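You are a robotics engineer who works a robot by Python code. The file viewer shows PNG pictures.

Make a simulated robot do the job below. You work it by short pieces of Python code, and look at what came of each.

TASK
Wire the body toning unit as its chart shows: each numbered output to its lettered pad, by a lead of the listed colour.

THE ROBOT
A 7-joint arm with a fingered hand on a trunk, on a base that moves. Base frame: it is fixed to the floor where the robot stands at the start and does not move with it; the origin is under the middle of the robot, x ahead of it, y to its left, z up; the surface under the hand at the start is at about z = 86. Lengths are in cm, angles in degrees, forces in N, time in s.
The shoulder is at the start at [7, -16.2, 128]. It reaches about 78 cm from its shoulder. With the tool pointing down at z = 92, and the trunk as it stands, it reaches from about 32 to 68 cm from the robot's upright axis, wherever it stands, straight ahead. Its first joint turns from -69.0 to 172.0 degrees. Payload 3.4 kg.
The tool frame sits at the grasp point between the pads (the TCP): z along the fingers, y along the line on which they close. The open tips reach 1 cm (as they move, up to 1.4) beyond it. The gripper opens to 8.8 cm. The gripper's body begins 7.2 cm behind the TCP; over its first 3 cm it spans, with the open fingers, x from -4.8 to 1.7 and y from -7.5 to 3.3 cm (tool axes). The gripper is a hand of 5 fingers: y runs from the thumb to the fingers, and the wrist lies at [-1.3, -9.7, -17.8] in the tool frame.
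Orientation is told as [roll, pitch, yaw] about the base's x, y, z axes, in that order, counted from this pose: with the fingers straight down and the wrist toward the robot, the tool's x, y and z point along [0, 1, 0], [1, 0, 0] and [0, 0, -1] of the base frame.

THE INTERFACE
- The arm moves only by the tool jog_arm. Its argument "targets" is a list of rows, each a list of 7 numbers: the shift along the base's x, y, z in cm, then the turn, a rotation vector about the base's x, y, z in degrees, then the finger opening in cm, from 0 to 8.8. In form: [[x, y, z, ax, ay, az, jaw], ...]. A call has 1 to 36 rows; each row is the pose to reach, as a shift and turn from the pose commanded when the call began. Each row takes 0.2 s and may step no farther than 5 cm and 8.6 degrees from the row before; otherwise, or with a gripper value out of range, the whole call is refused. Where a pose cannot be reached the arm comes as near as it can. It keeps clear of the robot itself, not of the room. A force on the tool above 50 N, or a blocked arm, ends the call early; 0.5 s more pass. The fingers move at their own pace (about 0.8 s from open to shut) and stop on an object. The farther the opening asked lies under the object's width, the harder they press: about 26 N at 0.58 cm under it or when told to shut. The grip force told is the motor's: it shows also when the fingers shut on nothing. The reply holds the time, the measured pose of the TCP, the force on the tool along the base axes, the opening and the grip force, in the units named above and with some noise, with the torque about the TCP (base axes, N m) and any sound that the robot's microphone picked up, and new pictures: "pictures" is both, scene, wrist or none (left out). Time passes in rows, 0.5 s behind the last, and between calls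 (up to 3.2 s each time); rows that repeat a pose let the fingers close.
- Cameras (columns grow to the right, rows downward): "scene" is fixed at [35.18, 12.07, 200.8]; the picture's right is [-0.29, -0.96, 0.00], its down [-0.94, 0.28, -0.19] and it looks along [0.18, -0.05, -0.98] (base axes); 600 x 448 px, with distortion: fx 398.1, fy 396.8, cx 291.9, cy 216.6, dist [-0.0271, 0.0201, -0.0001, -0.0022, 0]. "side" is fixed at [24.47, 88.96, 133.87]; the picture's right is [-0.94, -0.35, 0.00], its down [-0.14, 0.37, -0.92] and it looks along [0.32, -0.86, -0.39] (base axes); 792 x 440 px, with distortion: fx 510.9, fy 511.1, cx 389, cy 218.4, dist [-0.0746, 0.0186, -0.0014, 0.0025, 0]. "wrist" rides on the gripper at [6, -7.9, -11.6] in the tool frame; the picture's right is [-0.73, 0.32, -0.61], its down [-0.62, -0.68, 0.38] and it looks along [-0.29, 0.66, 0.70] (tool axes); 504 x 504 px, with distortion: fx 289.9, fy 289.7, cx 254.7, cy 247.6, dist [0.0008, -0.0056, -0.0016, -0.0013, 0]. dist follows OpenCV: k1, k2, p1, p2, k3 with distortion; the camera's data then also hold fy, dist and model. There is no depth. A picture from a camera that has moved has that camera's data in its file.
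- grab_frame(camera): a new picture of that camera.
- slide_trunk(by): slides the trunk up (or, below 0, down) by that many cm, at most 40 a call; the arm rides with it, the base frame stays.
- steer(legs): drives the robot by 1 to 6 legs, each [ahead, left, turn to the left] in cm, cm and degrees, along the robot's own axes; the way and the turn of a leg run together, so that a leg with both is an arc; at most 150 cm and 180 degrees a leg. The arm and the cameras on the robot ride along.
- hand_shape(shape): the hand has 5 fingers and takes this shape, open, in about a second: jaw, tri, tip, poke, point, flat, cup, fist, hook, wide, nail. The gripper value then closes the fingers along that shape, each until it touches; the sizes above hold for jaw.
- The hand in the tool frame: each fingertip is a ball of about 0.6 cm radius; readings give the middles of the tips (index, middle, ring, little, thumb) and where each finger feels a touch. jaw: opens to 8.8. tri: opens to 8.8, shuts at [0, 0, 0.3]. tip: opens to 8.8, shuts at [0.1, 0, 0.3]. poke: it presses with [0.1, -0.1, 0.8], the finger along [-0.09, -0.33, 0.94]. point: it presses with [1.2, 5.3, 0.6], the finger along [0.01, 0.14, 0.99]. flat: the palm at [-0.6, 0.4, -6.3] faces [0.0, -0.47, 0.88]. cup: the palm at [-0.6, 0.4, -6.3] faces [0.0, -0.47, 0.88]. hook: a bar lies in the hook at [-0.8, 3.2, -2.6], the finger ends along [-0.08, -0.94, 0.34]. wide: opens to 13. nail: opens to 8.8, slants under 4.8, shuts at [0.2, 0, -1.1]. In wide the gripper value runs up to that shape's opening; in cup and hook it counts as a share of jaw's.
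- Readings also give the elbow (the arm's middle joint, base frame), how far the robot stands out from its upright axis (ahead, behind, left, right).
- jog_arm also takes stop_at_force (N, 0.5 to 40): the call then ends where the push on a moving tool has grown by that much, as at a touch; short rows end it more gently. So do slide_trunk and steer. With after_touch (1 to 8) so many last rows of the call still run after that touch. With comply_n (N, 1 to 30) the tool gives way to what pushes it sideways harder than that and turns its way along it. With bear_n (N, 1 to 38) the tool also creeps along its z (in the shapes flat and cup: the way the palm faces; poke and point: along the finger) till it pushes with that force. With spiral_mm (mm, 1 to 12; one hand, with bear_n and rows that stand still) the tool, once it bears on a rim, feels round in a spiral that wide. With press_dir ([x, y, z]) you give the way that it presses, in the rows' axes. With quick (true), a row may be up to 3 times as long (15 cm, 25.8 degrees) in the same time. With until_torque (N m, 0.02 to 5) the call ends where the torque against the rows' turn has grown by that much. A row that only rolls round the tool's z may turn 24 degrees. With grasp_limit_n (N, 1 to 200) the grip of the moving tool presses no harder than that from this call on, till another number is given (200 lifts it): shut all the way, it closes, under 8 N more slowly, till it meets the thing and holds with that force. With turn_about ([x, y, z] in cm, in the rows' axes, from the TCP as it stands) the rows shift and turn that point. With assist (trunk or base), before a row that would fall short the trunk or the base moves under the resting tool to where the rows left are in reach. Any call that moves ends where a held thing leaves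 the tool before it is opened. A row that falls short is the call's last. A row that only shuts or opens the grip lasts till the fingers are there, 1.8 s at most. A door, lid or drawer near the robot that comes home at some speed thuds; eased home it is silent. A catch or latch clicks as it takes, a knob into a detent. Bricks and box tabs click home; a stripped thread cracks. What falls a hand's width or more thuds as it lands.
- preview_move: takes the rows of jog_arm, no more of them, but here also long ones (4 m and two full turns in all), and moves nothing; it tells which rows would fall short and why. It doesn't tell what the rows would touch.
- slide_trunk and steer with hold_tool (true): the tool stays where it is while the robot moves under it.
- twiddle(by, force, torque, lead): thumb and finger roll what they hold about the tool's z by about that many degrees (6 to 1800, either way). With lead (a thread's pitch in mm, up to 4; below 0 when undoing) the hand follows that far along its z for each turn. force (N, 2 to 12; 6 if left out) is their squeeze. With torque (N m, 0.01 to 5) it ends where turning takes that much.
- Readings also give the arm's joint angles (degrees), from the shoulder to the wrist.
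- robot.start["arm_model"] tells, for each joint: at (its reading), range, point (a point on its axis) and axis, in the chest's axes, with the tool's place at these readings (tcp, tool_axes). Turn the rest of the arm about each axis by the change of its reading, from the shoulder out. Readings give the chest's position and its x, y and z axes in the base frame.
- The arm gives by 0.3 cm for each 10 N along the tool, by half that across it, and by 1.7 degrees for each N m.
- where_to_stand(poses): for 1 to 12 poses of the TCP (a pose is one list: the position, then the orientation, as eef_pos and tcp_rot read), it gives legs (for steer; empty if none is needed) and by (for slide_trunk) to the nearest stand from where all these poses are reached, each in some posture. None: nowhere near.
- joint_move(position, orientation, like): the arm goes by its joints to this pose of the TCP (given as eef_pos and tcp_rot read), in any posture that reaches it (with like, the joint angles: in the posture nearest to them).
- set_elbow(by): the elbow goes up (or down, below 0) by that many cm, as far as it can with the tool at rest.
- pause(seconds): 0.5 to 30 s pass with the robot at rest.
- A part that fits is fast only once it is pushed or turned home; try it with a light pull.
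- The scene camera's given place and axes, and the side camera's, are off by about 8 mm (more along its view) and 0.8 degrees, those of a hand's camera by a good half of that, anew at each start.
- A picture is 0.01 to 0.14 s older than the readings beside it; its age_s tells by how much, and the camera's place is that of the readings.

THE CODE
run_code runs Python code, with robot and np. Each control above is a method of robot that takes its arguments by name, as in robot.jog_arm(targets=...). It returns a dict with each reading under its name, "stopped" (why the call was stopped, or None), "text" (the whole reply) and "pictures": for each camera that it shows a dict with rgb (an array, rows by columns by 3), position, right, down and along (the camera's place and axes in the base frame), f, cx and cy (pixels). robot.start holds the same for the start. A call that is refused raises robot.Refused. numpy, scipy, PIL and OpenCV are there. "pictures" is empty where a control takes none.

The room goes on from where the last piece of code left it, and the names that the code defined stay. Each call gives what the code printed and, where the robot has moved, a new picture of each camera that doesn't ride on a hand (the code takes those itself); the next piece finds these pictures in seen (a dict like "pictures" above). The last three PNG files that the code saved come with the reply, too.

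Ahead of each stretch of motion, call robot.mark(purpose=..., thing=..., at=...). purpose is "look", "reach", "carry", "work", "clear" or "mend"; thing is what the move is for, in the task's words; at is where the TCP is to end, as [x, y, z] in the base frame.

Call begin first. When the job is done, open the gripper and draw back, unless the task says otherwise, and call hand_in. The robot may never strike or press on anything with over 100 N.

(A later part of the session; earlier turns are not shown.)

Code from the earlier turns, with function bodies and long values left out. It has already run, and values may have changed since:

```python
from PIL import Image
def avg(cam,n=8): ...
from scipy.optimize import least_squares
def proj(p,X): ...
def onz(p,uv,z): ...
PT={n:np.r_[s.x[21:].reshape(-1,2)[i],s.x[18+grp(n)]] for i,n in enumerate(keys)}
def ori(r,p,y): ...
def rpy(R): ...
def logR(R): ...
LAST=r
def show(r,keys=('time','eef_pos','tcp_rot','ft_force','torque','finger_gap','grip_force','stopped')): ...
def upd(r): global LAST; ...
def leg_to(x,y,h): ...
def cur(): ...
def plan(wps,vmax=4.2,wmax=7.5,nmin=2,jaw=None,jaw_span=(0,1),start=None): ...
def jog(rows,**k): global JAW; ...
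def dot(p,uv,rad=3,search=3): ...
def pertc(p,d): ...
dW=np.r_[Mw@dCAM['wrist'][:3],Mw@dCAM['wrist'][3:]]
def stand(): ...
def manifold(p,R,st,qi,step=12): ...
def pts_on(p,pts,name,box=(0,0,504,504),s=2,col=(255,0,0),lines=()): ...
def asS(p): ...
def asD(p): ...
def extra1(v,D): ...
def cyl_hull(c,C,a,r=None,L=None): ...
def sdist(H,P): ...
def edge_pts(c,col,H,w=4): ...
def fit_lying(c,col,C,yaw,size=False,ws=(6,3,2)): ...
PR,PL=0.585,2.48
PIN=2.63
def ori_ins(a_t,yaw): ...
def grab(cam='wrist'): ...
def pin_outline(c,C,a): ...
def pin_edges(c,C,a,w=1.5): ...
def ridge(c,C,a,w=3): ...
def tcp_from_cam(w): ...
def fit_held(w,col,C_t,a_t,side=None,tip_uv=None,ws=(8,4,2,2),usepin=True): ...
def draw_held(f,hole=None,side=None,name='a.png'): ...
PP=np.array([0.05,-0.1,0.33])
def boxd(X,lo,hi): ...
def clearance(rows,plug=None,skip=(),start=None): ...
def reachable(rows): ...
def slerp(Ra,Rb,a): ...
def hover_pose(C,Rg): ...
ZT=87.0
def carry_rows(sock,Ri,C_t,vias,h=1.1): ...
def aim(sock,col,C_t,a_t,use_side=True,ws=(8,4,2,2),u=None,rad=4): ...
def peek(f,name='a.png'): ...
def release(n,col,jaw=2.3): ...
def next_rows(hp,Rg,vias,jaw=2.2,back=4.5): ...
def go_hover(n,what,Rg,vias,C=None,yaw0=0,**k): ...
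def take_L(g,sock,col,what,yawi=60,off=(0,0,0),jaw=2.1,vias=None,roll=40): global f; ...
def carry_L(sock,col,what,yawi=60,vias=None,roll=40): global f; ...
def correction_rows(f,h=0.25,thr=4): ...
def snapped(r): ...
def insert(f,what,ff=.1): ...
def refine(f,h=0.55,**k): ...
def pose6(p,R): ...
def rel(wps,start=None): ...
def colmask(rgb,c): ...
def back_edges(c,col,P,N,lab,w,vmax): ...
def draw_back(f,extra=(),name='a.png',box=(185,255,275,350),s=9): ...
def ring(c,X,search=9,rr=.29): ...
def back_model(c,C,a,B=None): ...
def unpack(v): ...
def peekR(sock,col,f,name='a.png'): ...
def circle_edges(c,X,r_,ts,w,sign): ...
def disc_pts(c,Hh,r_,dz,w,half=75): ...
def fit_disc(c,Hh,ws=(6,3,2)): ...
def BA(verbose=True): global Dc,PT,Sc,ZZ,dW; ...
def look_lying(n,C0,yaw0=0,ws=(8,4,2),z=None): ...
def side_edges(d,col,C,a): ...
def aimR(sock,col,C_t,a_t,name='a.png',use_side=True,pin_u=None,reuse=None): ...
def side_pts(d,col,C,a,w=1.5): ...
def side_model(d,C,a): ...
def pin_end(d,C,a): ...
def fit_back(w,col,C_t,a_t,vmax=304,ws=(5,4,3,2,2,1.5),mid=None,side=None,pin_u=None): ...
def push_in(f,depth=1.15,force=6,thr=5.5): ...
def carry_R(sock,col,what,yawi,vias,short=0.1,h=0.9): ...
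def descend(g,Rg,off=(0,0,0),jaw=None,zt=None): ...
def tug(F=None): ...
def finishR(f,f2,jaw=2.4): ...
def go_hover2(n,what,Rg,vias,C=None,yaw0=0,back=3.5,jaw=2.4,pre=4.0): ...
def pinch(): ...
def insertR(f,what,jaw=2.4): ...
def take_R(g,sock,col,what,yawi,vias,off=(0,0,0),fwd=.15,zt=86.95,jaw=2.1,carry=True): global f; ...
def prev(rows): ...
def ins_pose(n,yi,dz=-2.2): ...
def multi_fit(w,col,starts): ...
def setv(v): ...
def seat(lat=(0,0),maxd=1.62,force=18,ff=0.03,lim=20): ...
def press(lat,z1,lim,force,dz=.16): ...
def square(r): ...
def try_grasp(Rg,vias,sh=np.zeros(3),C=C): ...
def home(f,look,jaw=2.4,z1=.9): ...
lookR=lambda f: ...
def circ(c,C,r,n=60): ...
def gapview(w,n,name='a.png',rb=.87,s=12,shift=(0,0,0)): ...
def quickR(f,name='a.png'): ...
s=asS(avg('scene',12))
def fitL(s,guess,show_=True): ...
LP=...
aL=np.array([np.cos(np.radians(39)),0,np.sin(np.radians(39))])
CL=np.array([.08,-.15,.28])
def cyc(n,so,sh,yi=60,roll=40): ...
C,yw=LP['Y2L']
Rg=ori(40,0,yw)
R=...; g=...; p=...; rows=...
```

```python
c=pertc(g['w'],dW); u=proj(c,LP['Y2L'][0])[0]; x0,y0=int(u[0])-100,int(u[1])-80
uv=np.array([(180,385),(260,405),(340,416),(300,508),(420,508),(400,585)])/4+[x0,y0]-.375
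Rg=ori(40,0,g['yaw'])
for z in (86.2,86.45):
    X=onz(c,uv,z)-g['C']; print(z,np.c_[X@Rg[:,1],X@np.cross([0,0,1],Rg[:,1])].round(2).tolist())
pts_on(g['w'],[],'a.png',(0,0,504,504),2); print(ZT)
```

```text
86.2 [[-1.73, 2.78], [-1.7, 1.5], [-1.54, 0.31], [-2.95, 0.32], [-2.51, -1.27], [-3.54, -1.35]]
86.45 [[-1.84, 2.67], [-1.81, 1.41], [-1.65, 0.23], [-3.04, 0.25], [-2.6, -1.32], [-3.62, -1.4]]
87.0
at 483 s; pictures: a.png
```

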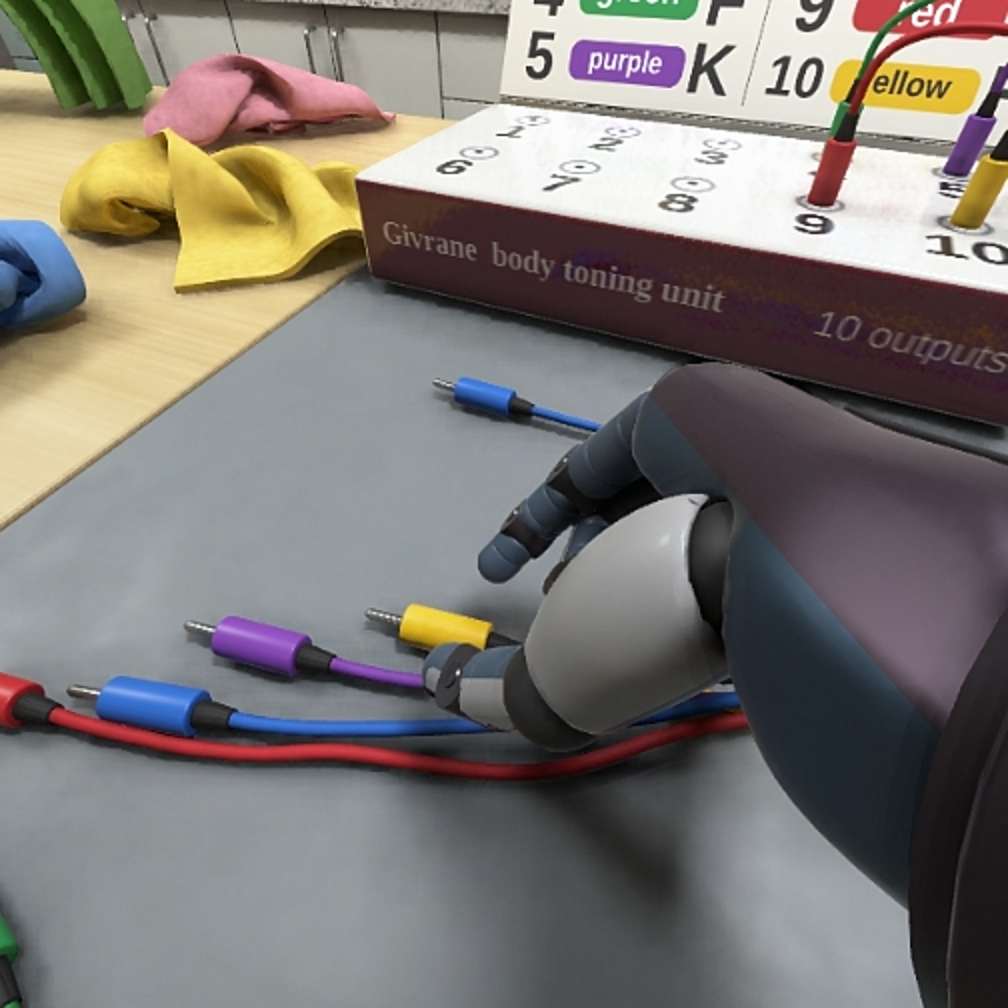

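```python
def descend2(g,Rg,prof,jaw,zt=86.97,fwd=0.0):
    """prof: [(height left, side offset along tool y)]"""
    pc,Rc=tcp_from_cam(g['w']); p,R=cur(); yv=Rg[:,1]; hv=np.r_[Rg[:2,2],0]; hv/=np.linalg.norm(hv); t=g['C']+hv*fwd-Rg@PP
    d=np.r_[(t-pc)[:2],zt-p[2]]; rv=np.degrees(logR(Rg@R.T)); dy=yv*(d@yv); dr=d-dy; dr[2]=0; o0=prof[0][1]
    rows=[np.r_[(dy+yv*o0)*a+dr*b+[0,0,(d[2]+prof[0][0])*c_],rv*a,jaw] for a,b,c_ in [(.4,.25,.1),(.85,.6,.3),(1,.9,.55),(1,1,.8)]]
    rows+=[np.r_[dy+dr+yv*o+[0,0,d[2]+z],rv,jaw] for z,o in prof]
    r=jog(rows,stop_at_force=2.5); show(r); print('touch',r.get('touch'),r.get('heard')); return r
g['yaw']=6.0; Rg=ori(39,0,g['yaw'])
r=descend2(g,Rg,[(.55,.15),(.3,.38),(.12,.52),(0,.58),(-.08,.58)],1.65)
pts_on(grab(),[],'a.png',(140,220,340,380),4)
if abs(r['eef_pos'][2]-86.97)<.2:
    LIM=14; okp=pinch(); print(okp); pts_on(grab(),[],'b.png',(140,220,340,380),4)
```

```text
time=484.9 | eef_pos=[46.79, 22.97, 87.04] | tcp_rot=[38.7, -0.1, 6.1] | ft_force=[-0.8, 0.3, 1.7] | torque=[-0.05, 0.03, -0.01] | finger_gap=1.82 | grip_force=0.0 | stopped=None
touch [None, None, None, None, [-0.39, -1.71, 0.93]] None
time=486.0 | eef_pos=[46.8, 22.97, 86.99] | tcp_rot=[38.6, 0.0, 6.0] | ft_force=[0.0, 0.3, 0.8] | torque=[0.05, 0.01, 0.04] | finger_gap=0.9 | grip_force=6.0 | stopped=None
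touch [[0.11, 0.58, 0.29], None, None, None, [0.08, -0.67, 0.2]] [0.08 1.   0.28] [ 0.14 -1.07  0.18]
True
at 486 s; pictures: scene, side, a.png, b.png
```

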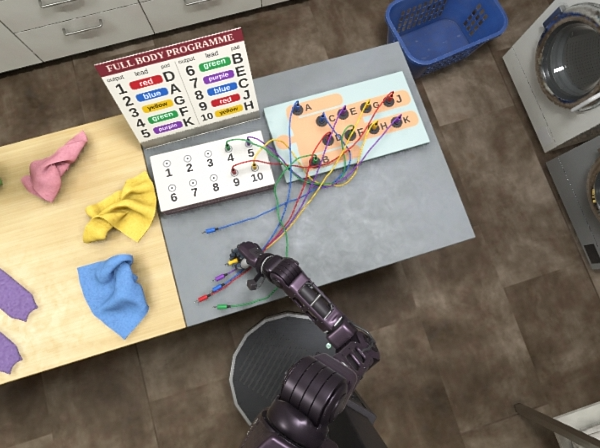

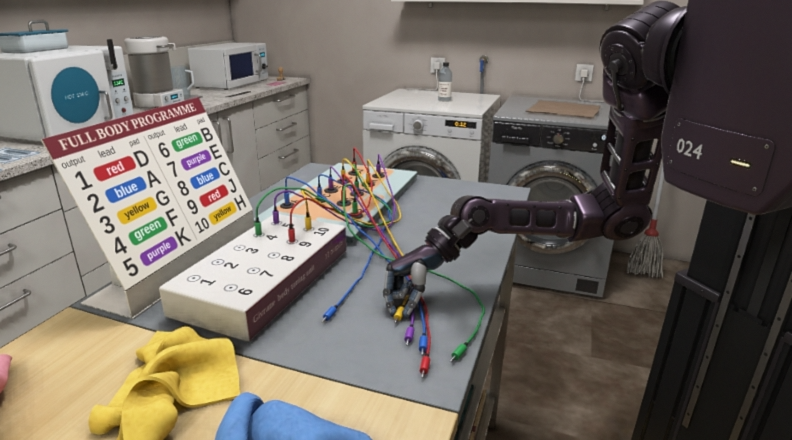

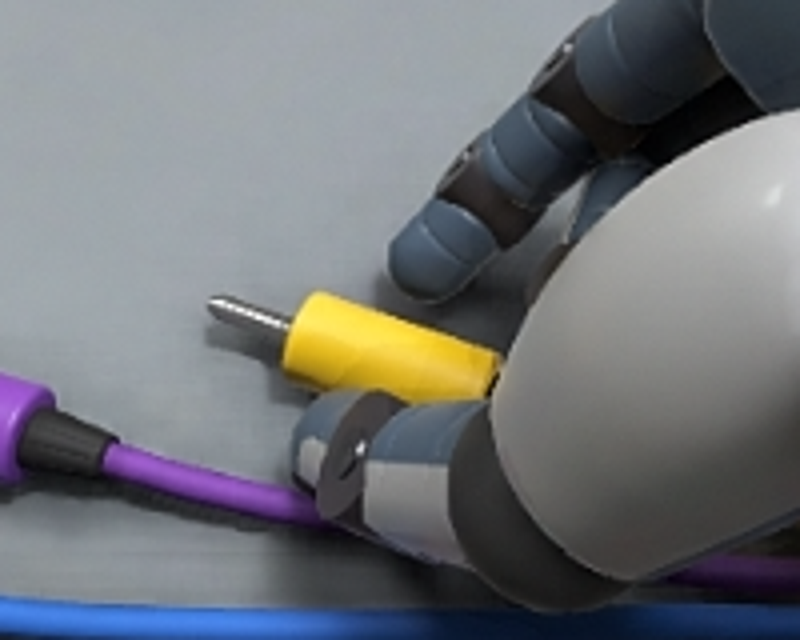

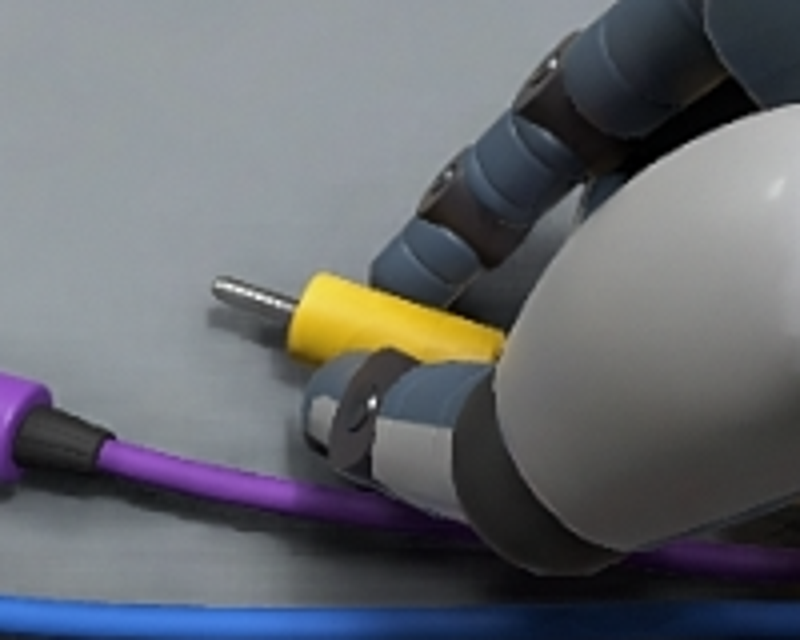

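```python
a_t=np.array([np.cos(np.radians(38)),0,np.sin(np.radians(38))]); C_t=np.array([.1,-.05,.28]); Ri=ori_ins(a_t,40); p,R=cur(); S=PT['3']
pi=S+[0,0,.9+PIN]-Ri@C_t
w1=[(p+[0,-.4,2.5],R),(p+[3.5,-4.5,8],slerp(R,Ri,.15)),(np.array([60,20,99.5]),slerp(R,Ri,.6)),(np.array([72,22.5,99.5]),Ri)]
full=plan(w1+[(pi+[-1,0,2],Ri),(pi,Ri),(pi-[0,0,2.2],Ri)],vmax=3.5,wmax=7); print(len(full),clearance(full[3:],None),prev(full))
rows=plan(w1,vmax=3.2,wmax=7); cl=clearance(rows[3:],(C_t,a_t)); print(len(rows),cl)
if prev(full)=='ok' and all(v[0]>.3 for v in cl.values()):
    robot.mark(purpose='carry',thing='yellow lead plug for output 3',at=(S+[0,0,1.4]).round(1).tolist())
    r=jog(rows); show(r); print(r['joint angles'],r['fingertips'])
    pts_on(grab(),[],'a.png',(0,0,504,504),2); s=asS(avg('scene',4)); pts_on(s,[],'b.png',(160,90,420,320),4)
```

```text
20 {'unit': (0.9, 16, 1)} ok
17 {}
time=490.6 | eef_pos=[72.18, 22.52, 99.54] | tcp_rot=[-51.9, 0.0, 40.0] | ft_force=[0.4, 0.1, -0.4] | torque=[-0.01, 0.02, 0.01] | finger_gap=1.15 | grip_force=7.0 | stopped=None
[33.4, 50.0, -35.4, 86.8, -0.7, -72.8, 11.7] [[0.08, 1.0, 0.28], [-0.78, -0.22, -4.9], [-2.09, -0.26, -5.47], [-3.07, -0.49, -6.02], [0.23, -1.11, 0.2]]
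at 491 s; pictures: scene, side, a.png, b.png
```

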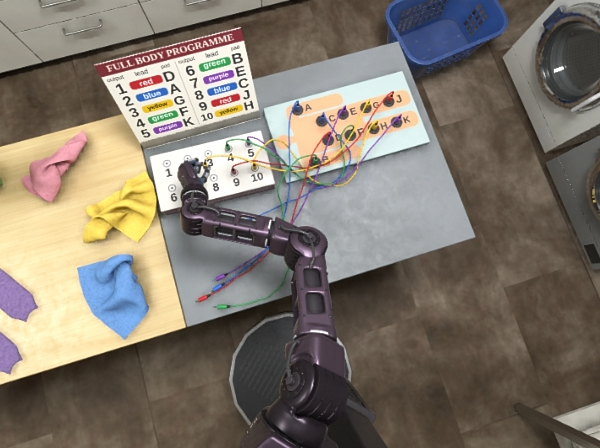

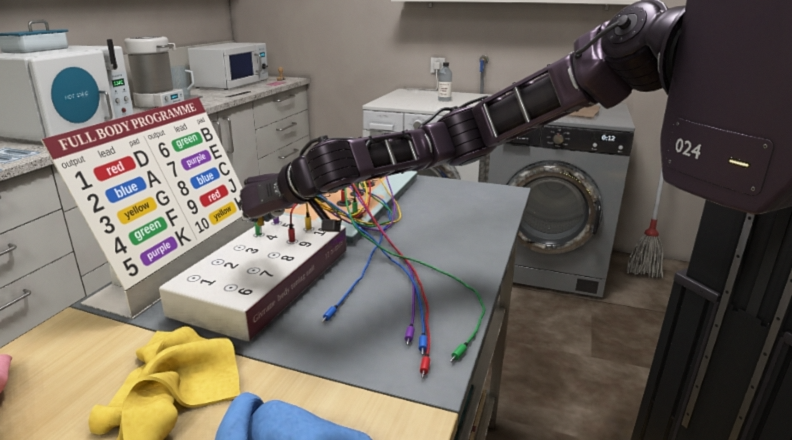

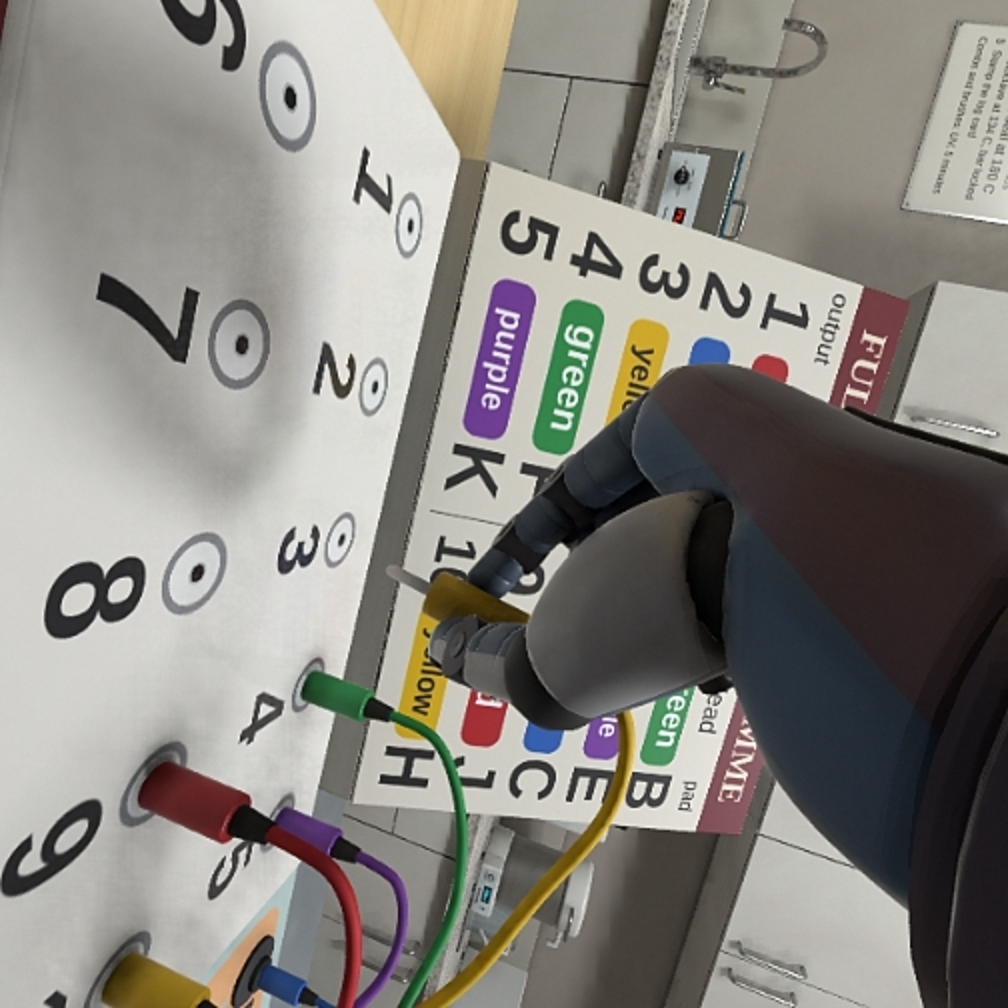

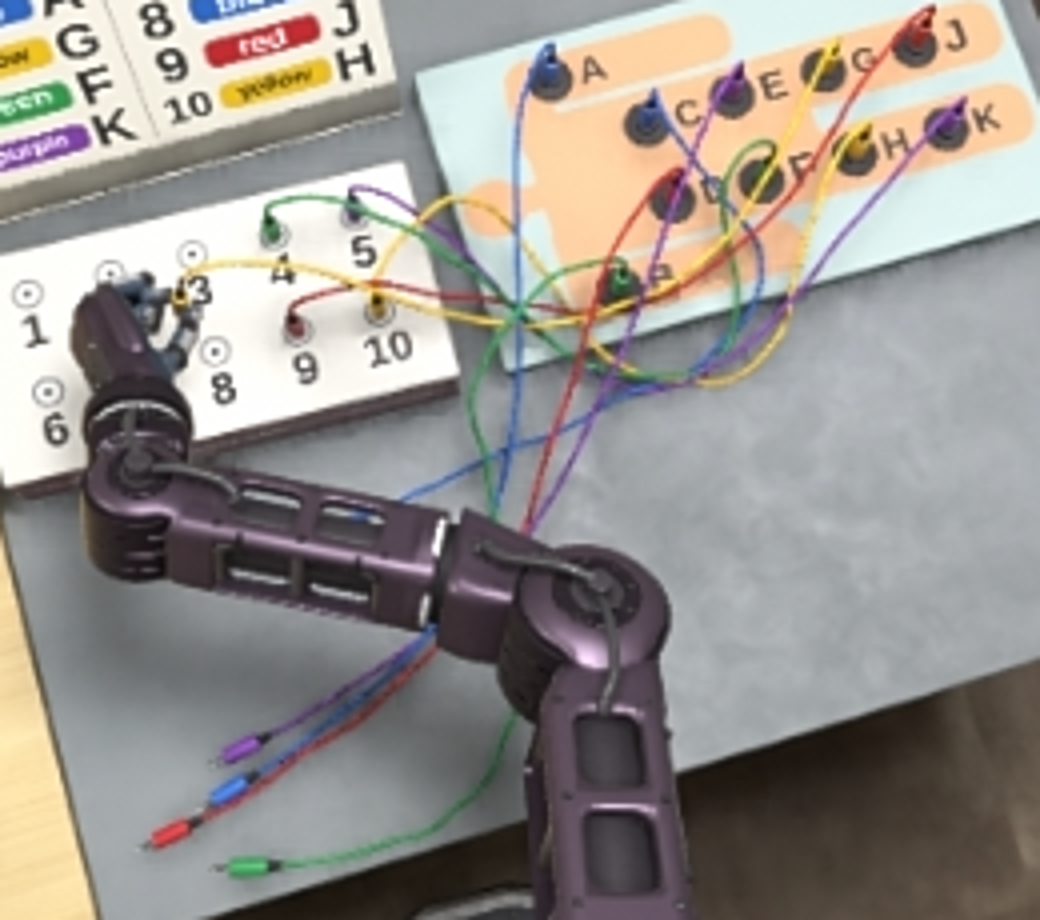

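```python
w=grab(); best=None
for ang in (38,28,48,18):
  for ay in (0,-.15,.15):
    a0=np.array([np.cos(np.radians(ang)),ay,np.sin(np.radians(ang))]); a0/=np.linalg.norm(a0)
    try: f1=fit_held(w,'Y',C_t,a0,ws=(8,4,2,2))
    except Exception as e: continue
    if best is None or f1['n']>best['n']: best=f1
print(best['n'],best['a'],best['C_t'],best['a_t'])
d=asD(avg('side',2)); draw_held(best,PT['3'],d)
```

```text
70 [-0.02  0.19 -0.98] [ 0.09 -0.2   0.19] [0.87 0.1  0.48]
at 491 s; pictures: a.png
```

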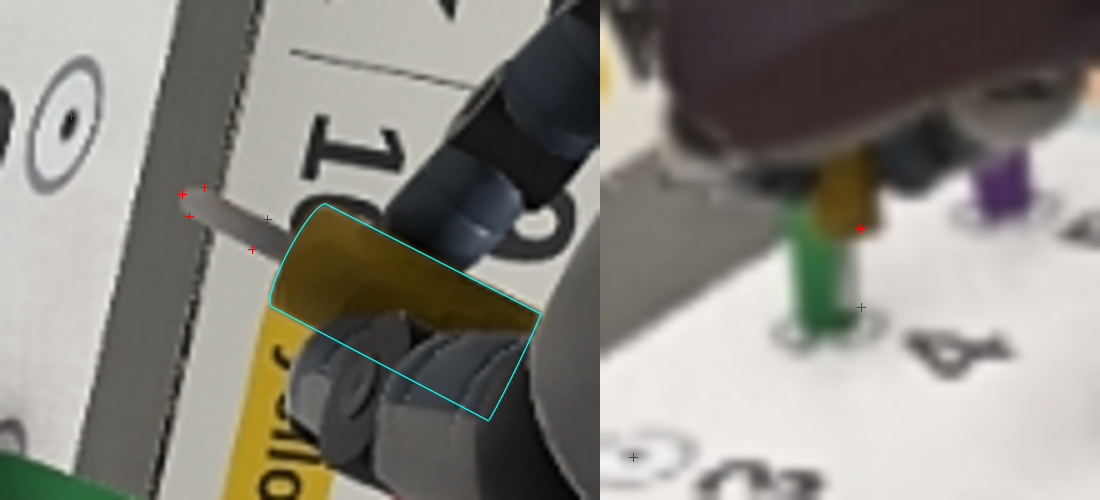

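```python
C_t=best['C_t']; ang=33; a_p=np.array([np.cos(np.radians(ang)),.08,np.sin(np.radians(ang))]); a_p/=np.linalg.norm(a_p); p,R=cur(); S=PT['3']
for yi in (62,55,48):
    Ri=ori_ins(a_p,yi); pi=S+[0,0,1.0]-Ri@(C_t+best['a_t']*PIN)
    wps=[(pi+[-2,.3,2.2],slerp(R,Ri,.7)),(pi,Ri)]
    full=plan(wps+[(pi-[0,0,2.4],Ri)],vmax=2,wmax=6); cl=clearance(full); pv=prev(full); print(yi,cl,pv)
    if pv=='ok' and all(v[0]>.3 for v in cl.values()): break
else: raise SystemExit
rows=plan(wps,vmax=2.2,wmax=6); r=jog(rows); show(r); print(r['joint angles'],r['fingertips'])
f=aim('3','Y',C_t,best['a_t'])
```

```text
62 {'unit': (0.6, 7, 0)} ok
time=492.5 | eef_pos=[78.17, 21.37, 95.92] | tcp_rot=[-57.2, 4.4, 61.8] | ft_force=[0.2, -0.8, 0.0] | torque=[0.01, -0.01, -0.03] | finger_gap=1.05 | grip_force=6.3 | stopped=None
[34.7, 53.5, -40.5, 69.4, 6.6, -38.2, -4.8] [[0.08, 1.0, 0.28], [-0.78, -0.22, -4.9], [-2.09, -0.26, -5.47], [-3.07, -0.49, -6.02], [0.1, -0.94, 0.21]]
{'a': array([ 0.02,  0.03, -1.  ]), 'C_t': array([ 0.03, -0.09,  0.28]), 'a_t': array([0.83, 0.11, 0.55]), 'n': 87} ridge 114 camshift [-0.03  0.03 -0.06] 
  err wrist-only [ 0.05  0.01 -0.9 ] err [-0.08  0.01 -0.88]
at 494 s; pictures: scene, side, a.png
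```

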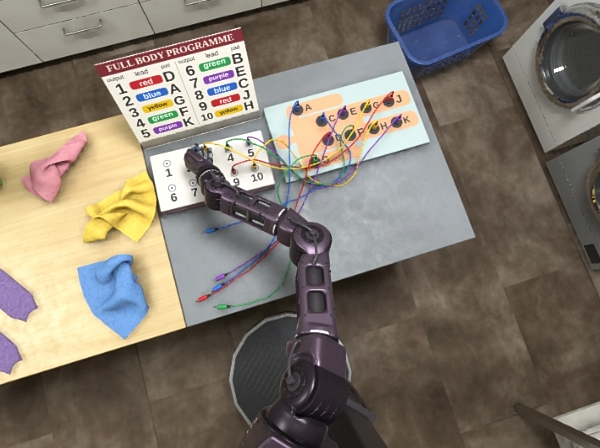

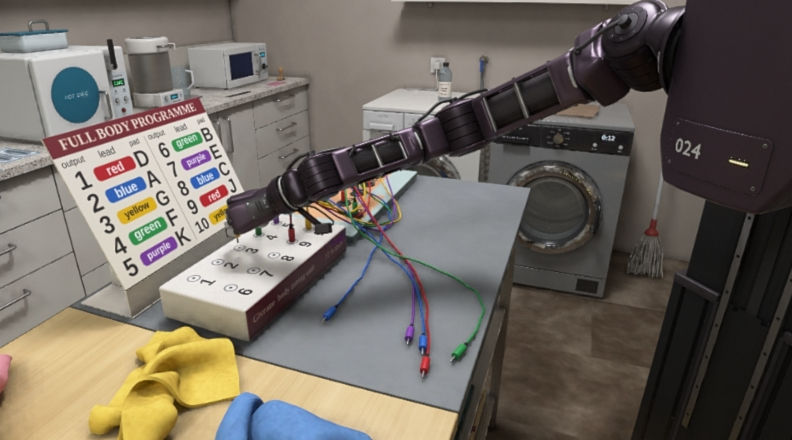

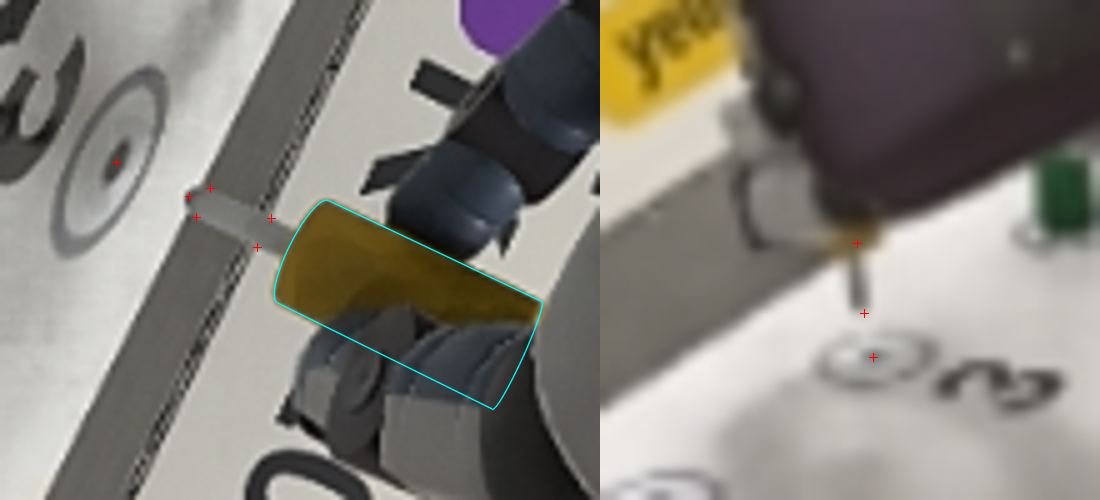

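```python
robot.mark(purpose='work',thing='yellow lead plug into output 3',at=(PT['3']+[0,0,1.4]).round(1).tolist())
f=refine(f,h=.42)
```

```text
time=495.7 | eef_pos=[78.11, 21.45, 95.44] | tcp_rot=[-57.2, 4.4, 61.8] | ft_force=[0.4, 0.7, 0.5] | torque=[0.01, -0.02, 0.03] | finger_gap=1.04 | grip_force=6.4 | stopped=None
{'a': array([ 0.08, -0.01, -1.  ]), 'C_t': array([ 0.04, -0.08,  0.29]), 'a_t': array([0.79, 0.11, 0.6 ]), 'n': 86} ridge 107 camshift [-0.02  0.02 -0.07] 
  err wrist-only [-0.09  0.09 -0.41] err [-0.19  0.09 -0.39]
at 498 s; pictures: scene, side, a.png
```

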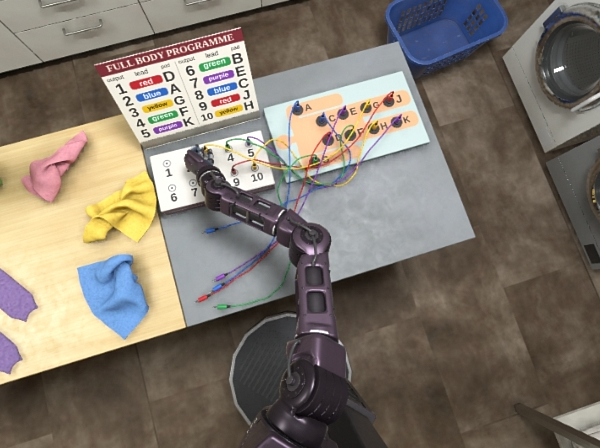

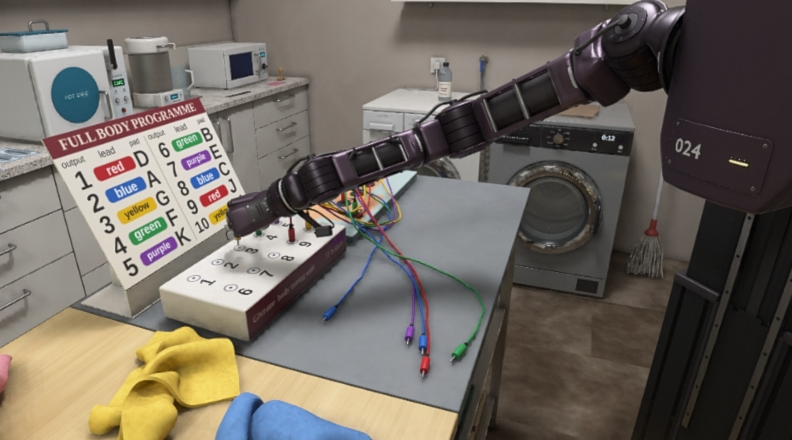

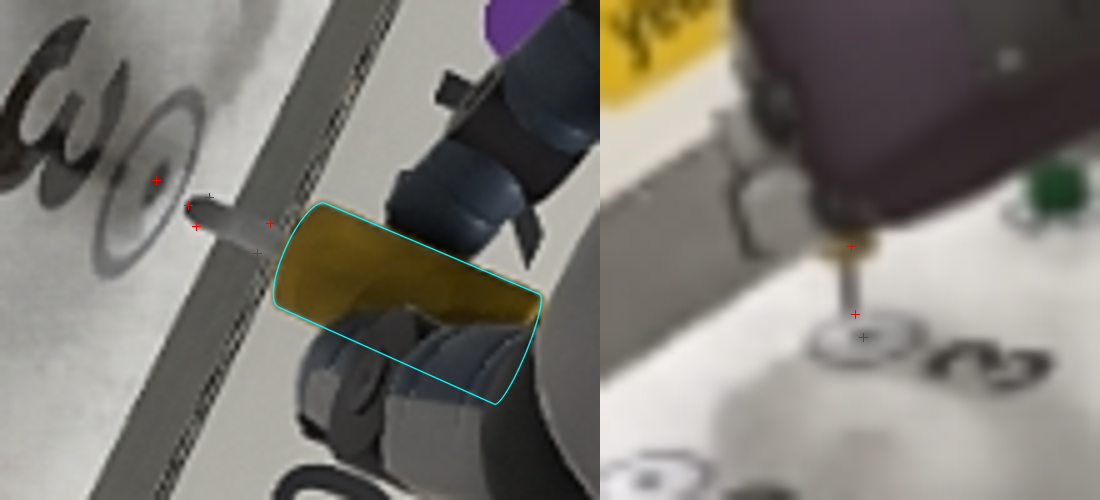

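```python
for k in range(2):
    f=aim('3','Y',f['C_t'],f['a_t'],ws=(5,3,2,2)); print(LAST['time'])
```

```text
{'a': array([ 0.11, -0.04, -0.99]), 'C_t': array([ 0.06, -0.05,  0.37]), 'a_t': array([0.77, 0.09, 0.63]), 'n': 84} ridge 121 camshift [-0.02  0.03 -0.07] 
  err wrist-only [-0.26  0.19 -0.36] err [-0.32  0.19 -0.35]
495.7
{'a': array([ 0.15, -0.07, -0.99]), 'C_t': array([0.04, 0.01, 0.46]), 'a_t': array([0.74, 0.09, 0.67]), 'n': 82} ridge 103 camshift [-0.03  0.05 -0.07] 
  err wrist-only [-0.51  0.23 -0.34] err [-0.52  0.23 -0.33]
495.7
at 506 s; pictures: a.png
```

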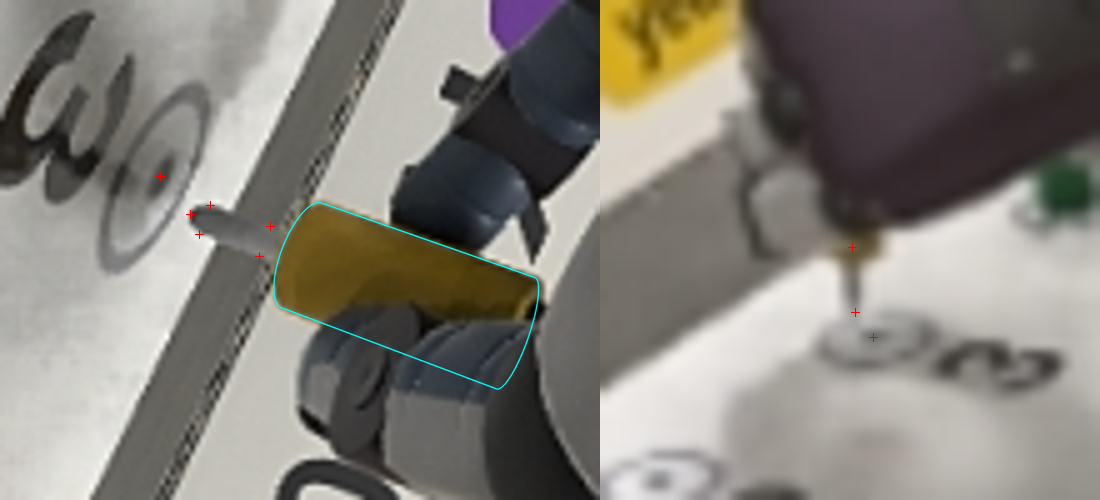

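```python
f=aim('3','Y',f['C_t'],f['a_t'],ws=(5,3,2,2))
p,R=cur(); pc,Rc=f['p'],f['R']; Ri=ori_ins(f['a_t'],52)
pi=PT['3']+[0,0,.45]-Ri@(f['C_t']+f['a_t']*PIN); d=pi-pc; rv=np.degrees(logR(Ri@Rc.T)); print(d,rv)
rows=[np.r_[d*a+[0,0,z],rv*a,0] for a,z in ((.25,.08),(.6,.1),(.9,.05),(1,0))]
cl=clearance(rows+[rows[-1]-np.r_[0,0,1.9,0,0,0,0]]); print(cl)
if reachable(rows) and np.linalg.norm(d)<2 and all(v[0]>.2 for v in cl.values()):
    r=jog(rows); show(r); print(r['fingertips'])
    for k in range(2): f=aim('3','Y',f['C_t'],f['a_t'],ws=(5,3,2,2))
```

```text
{'a': array([ 0.02, -0.1 , -0.99]), 'C_t': array([-0.01,  0.15,  0.69]), 'a_t': array([0.8, 0. , 0.6]), 'n': 83} ridge 117 camshift [-0.03  0.04 -0.07] 
  err wrist-only [-0.22  0.3  -0.25] err [-0.45  0.3  -0.21]
[-0.35  0.09  0.29] [ 5.83  0.93 -9.89]
{'unit': (0.9, 4, 1)}
time=514.2 | eef_pos=[77.93, 21.49, 95.53] | tcp_rot=[-52.8, 0.2, 52.5] | ft_force=[0.2, 0.5, -0.6] | torque=[0.01, 0.0, -0.01] | finger_gap=1.1 | grip_force=6.6 | stopped=None
[[0.08, 1.0, 0.28], [-0.78, -0.22, -4.9], [-2.09, -0.26, -5.47], [-3.07, -0.49, -6.02], [0.1, -0.94, 0.21]]
{'a': array([ 0.01, -0.04, -1.  ]), 'C_t': array([-0.03,  0.2 ,  0.73]), 'a_t': array([ 0.77, -0.02,  0.63]), 'n': 85} ridge 97 camshift [-0.01  0.03 -0.03] 
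  err wrist-only [ 0.03  0.03 -0.35] err [-0.12  0.05 -0.33]
{'a': array([ 0.17, -0.01, -0.99]), 'C_t': array([ 0.15, -0.03,  0.43]), 'a_t': array([0.7 , 0.1 , 0.71]), 'n': 82} ridge 106 camshift [-0.01  0.02 -0.02] 
  err wrist-only [ 0.02 -0.06 -0.46] err [-0.12 -0.04 -0.41]
at 518 s; pictures: scene, side, a.png
```

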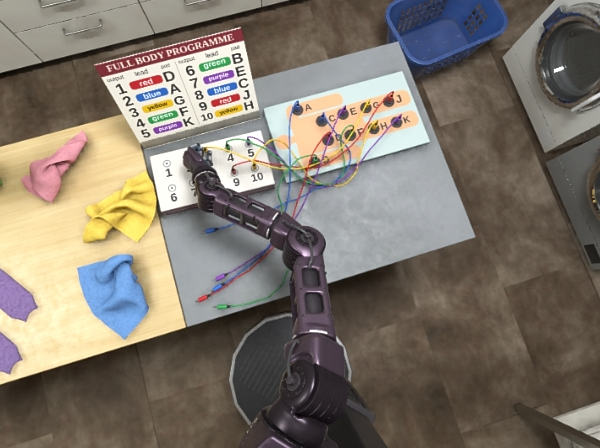

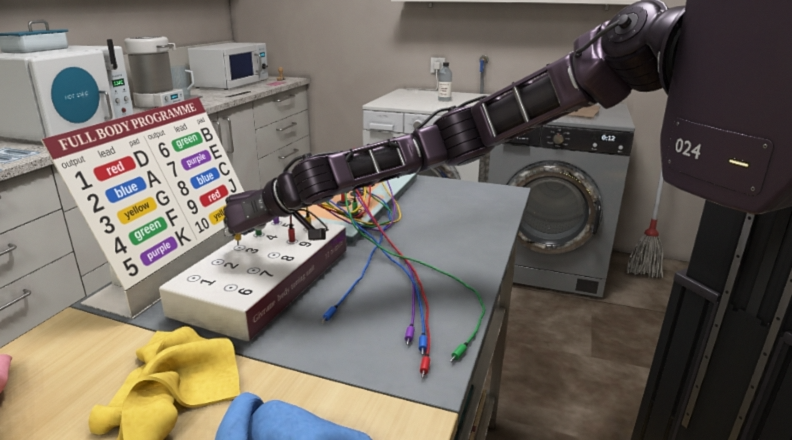

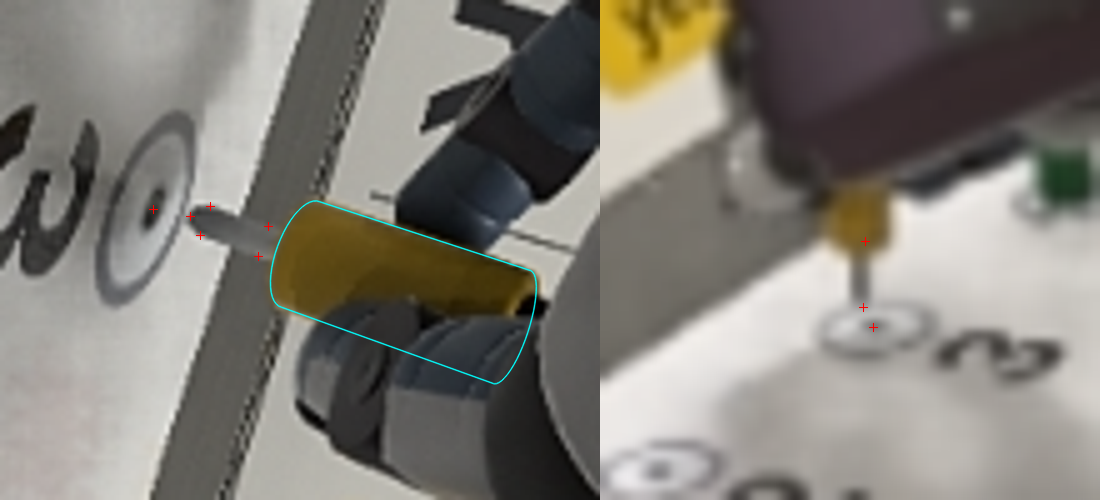

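```python
def tipfix(f):
    rd=f['rd']; d=f['d']
    if rd is None or rd[2]<40: return f
    ry=f['tip']-f['c']['position']; ry/=np.linalg.norm(ry); M=f['C']+f['a']*(PL/2+.45+PIN-.25)/2
    g_=lambda s:(proj(d,M+ry*s)[0]-rd[0])@rd[1]; s=-g_(0)/((g_(.2)-g_(0))/.2); s=float(np.clip(s,-.3,.3))
    f=dict(f); f['tip']=f['tip']+ry*s; f['C']=f['C']+ry*s; print('  tipfix',round(s,2),'ERR',f['H']-f['tip']); return f
f=tipfix(aim('3','Y',np.array([.1,-.03,.43]),np.array([.73,.08,.68]),ws=(5,3,2,2)))
e=f['H']-f['tip']
if np.hypot(*e[:2])<.35:
    r,dep=push_in(f,depth=1.0,force=4,thr=30); print(r['fingertips']); peek(f,'b.png')
```

```text
{'a': array([ 0.17, -0.01, -0.99]), 'C_t': array([ 0.15, -0.03,  0.44]), 'a_t': array([0.7 , 0.1 , 0.71]), 'n': 83} ridge 107 camshift [-0.01  0.02 -0.02] 
  err wrist-only [ 0.01 -0.06 -0.45] err [-0.13 -0.04 -0.41]
  tipfix 0.12 ERR [-0.23 -0.03 -0.37]
time=521.1 | eef_pos=[77.49, 21.47, 94.78] | tcp_rot=[-52.8, 0.2, 52.4] | ft_force=[0.9, 0.7, 1.9] | torque=[0.01, -0.01, -0.01] | finger_gap=1.07 | grip_force=12.0 | stopped=stopped in row 12: the force on the tool changed by as much as was asked; the commanded pose now lies on the row's line, as far along as the tool got
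depth by arm 0.38 None
[[0.05, 0.94, 0.37], [-0.78, -0.22, -4.9], [-2.09, -0.26, -5.47], [-3.07, -0.49, -6.02], [0.1, -0.94, 0.21]]
at 521 s; pictures: scene, side, a.png, b.png
```

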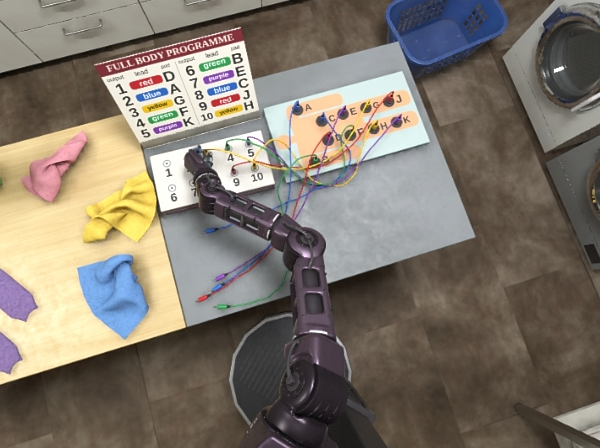

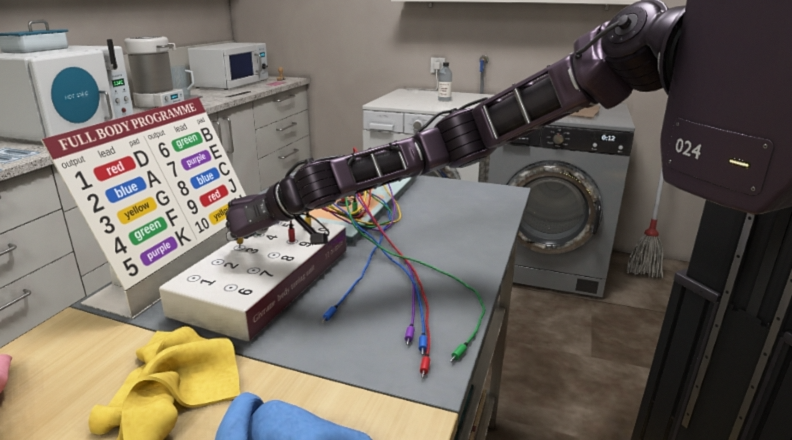

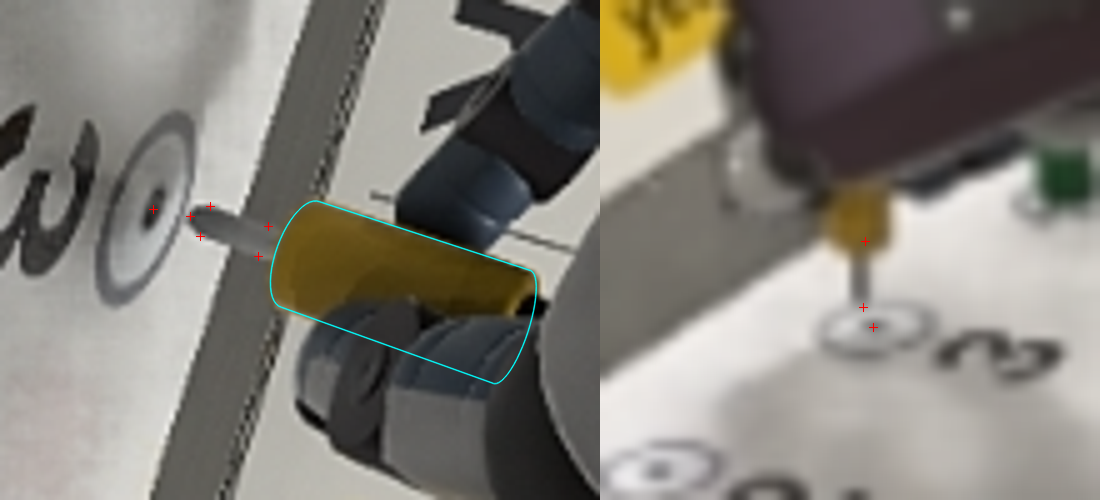

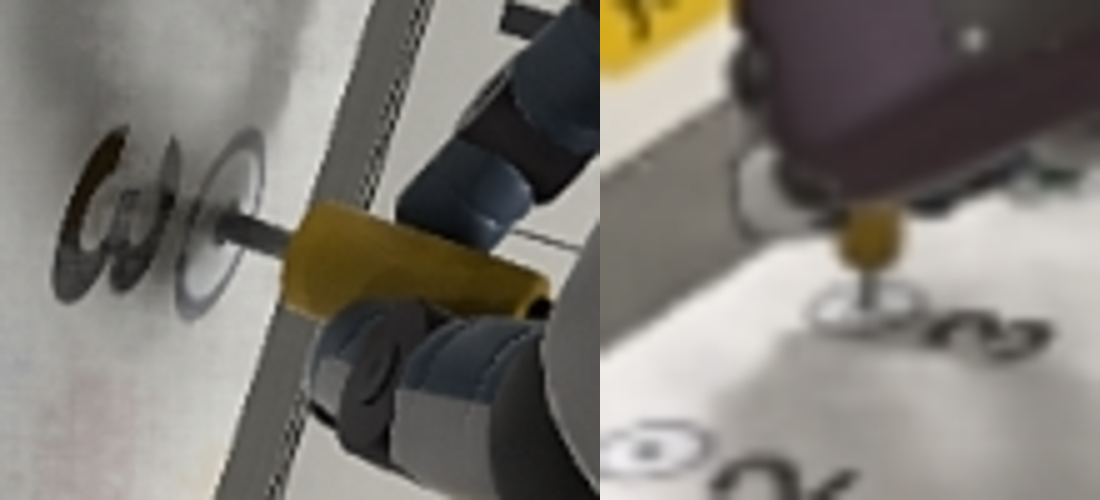

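```python
def lookL(f,name='a.png'):
    """plug whose pin is in the hole: fit with the axis forced through the hole"""
    w=grab(); d=asD(avg('side',4)); c=pertc(w,dW); H=PT[f['sock']]; col=f['col']; p,R=tcp_from_cam(w)
    ft=np.array(LAST['fingertips'])[[0,4]]; mid=p+R@(ft.mean(0)+[0,.03,0])
    def pose(v):
        a=np.r_[v[0],v[1],-1.]; a/=np.linalg.norm(a); return H+np.r_[v[3:5],0]+a*(v[2]-PIN),a
    C0=p+R@f['C_t']; a0=H-C0; v=np.r_[a0[:2]/-a0[2],PIN-np.linalg.norm(a0),0,0]
    for wd in (7,4,2,2):
        C,a=pose(v); E=edge_pts(c,col,cyl_hull(c,C,a),wd); Es=edge_pts(d,col,cyl_hull(d,C,a),min(wd,2.5))
        if len(Es): Es=Es[Es[:,1]>proj(d,C+a*.35)[0][1]]
        def res(v):
            C,a=pose(v); q=mid-C; q=q-a*(q@a)
            return np.r_[sdist(cyl_hull(c,C,a),E)*.7,sdist(cyl_hull(d,C,a),Es)*1.0 if len(Es) else [],q/.2*.5,v[3:5]/.07*.5]
        v=least_squares(res,v,loss='cauchy',f_scale=.7,jac='3-point').x
    C,a=pose(v); g_=dict(f); g_.update(C=C,a=a,tip=C+a*PIN,C_t=R.T@(C-p),a_t=R.T@a,p=p,R=R,c=c,d=d,w=w)
    print('lean',a.round(2),'depth',round(v[2],2),'shift',v[3:5].round(2),'C_t',g_['C_t'].round(2),'pts',len(E),len(Es))
    u=proj(c,C+a*.8)[0]; x0,y0=int(u[0])-60,int(u[1])-50; im=pts_on(c,proj(c,H),None,(x0,y0,x0+120,y0+100),5,lines=[cyl_hull(c,C,a)])
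    u=proj(d,H)[0]; x0,y0=int(u[0])-16,int(u[1])-22
    im2=pts_on(d,list(proj(d,H))+list(Es),None,(x0,y0,x0+33,y0+33),15,lines=[cyl_hull(d,C,a)]); im2=np.pad(im2,((0,5),(0,0),(0,0)))
    Image.fromarray(np.hstack([im,im2])).save(name); return g_
f=lookL(f)
```

```text
lean [ 0.31 -0.01 -0.95] depth 0.15 shift [-0.06  0.06] C_t [ 0.16 -0.15  0.15] pts 81 15
at 521 s; pictures: a.png
```

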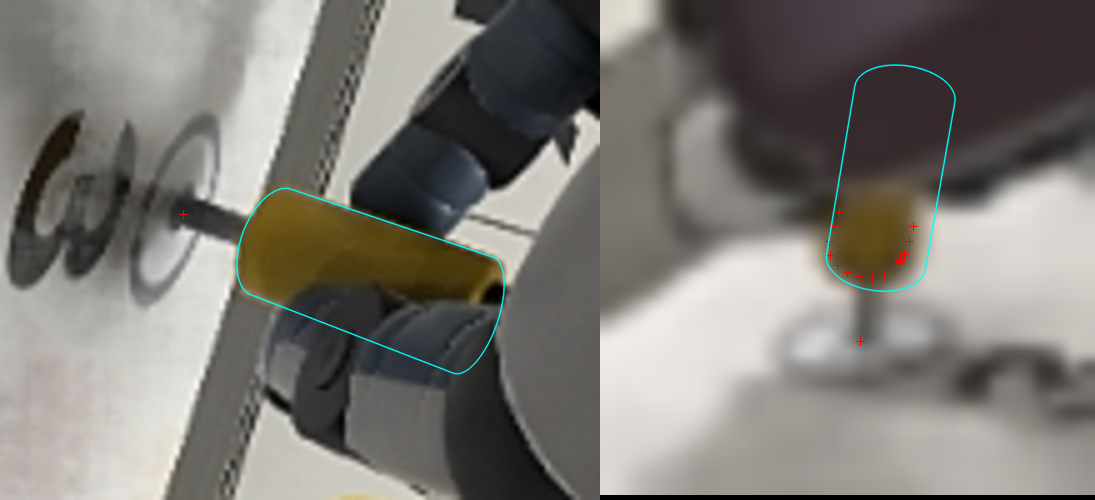

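```python
lat=np.array([.36,-.02]); rows=[np.r_[lat*a,-z,0,0,0,0] for a,z in ((.35,0),(.7,.05),(1,.13),(1,.25),(1,.37),(1,.49))]
r=jog(rows,stop_at_force=4.5); show(r); print(r['fingertips'],r.get('touch'))
f=lookL(f)
```

```text
time=522.6 | eef_pos=[77.91, 21.45, 94.52] | tcp_rot=[-52.8, 0.1, 52.4] | ft_force=[-0.8, 0.3, 2.6] | torque=[0.04, 0.01, 0.0] | finger_gap=1.13 | grip_force=14.2 | stopped=None
[[0.09, 0.95, 0.29], [-0.68, -0.19, -4.86], [-2.09, -0.26, -5.47], [-3.07, -0.49, -6.02], [0.1, -0.94, 0.21]] [[0.14, 0.58, 0.25], None, None, None, [0.06, -0.64, 0.27]]
lean [ 0.12  0.02 -0.99] depth 0.38 shift [-0.01 -0.01] C_t [ 0.01 -0.1   0.27] pts 87 14
at 523 s; pictures: scene, side, a.png
```

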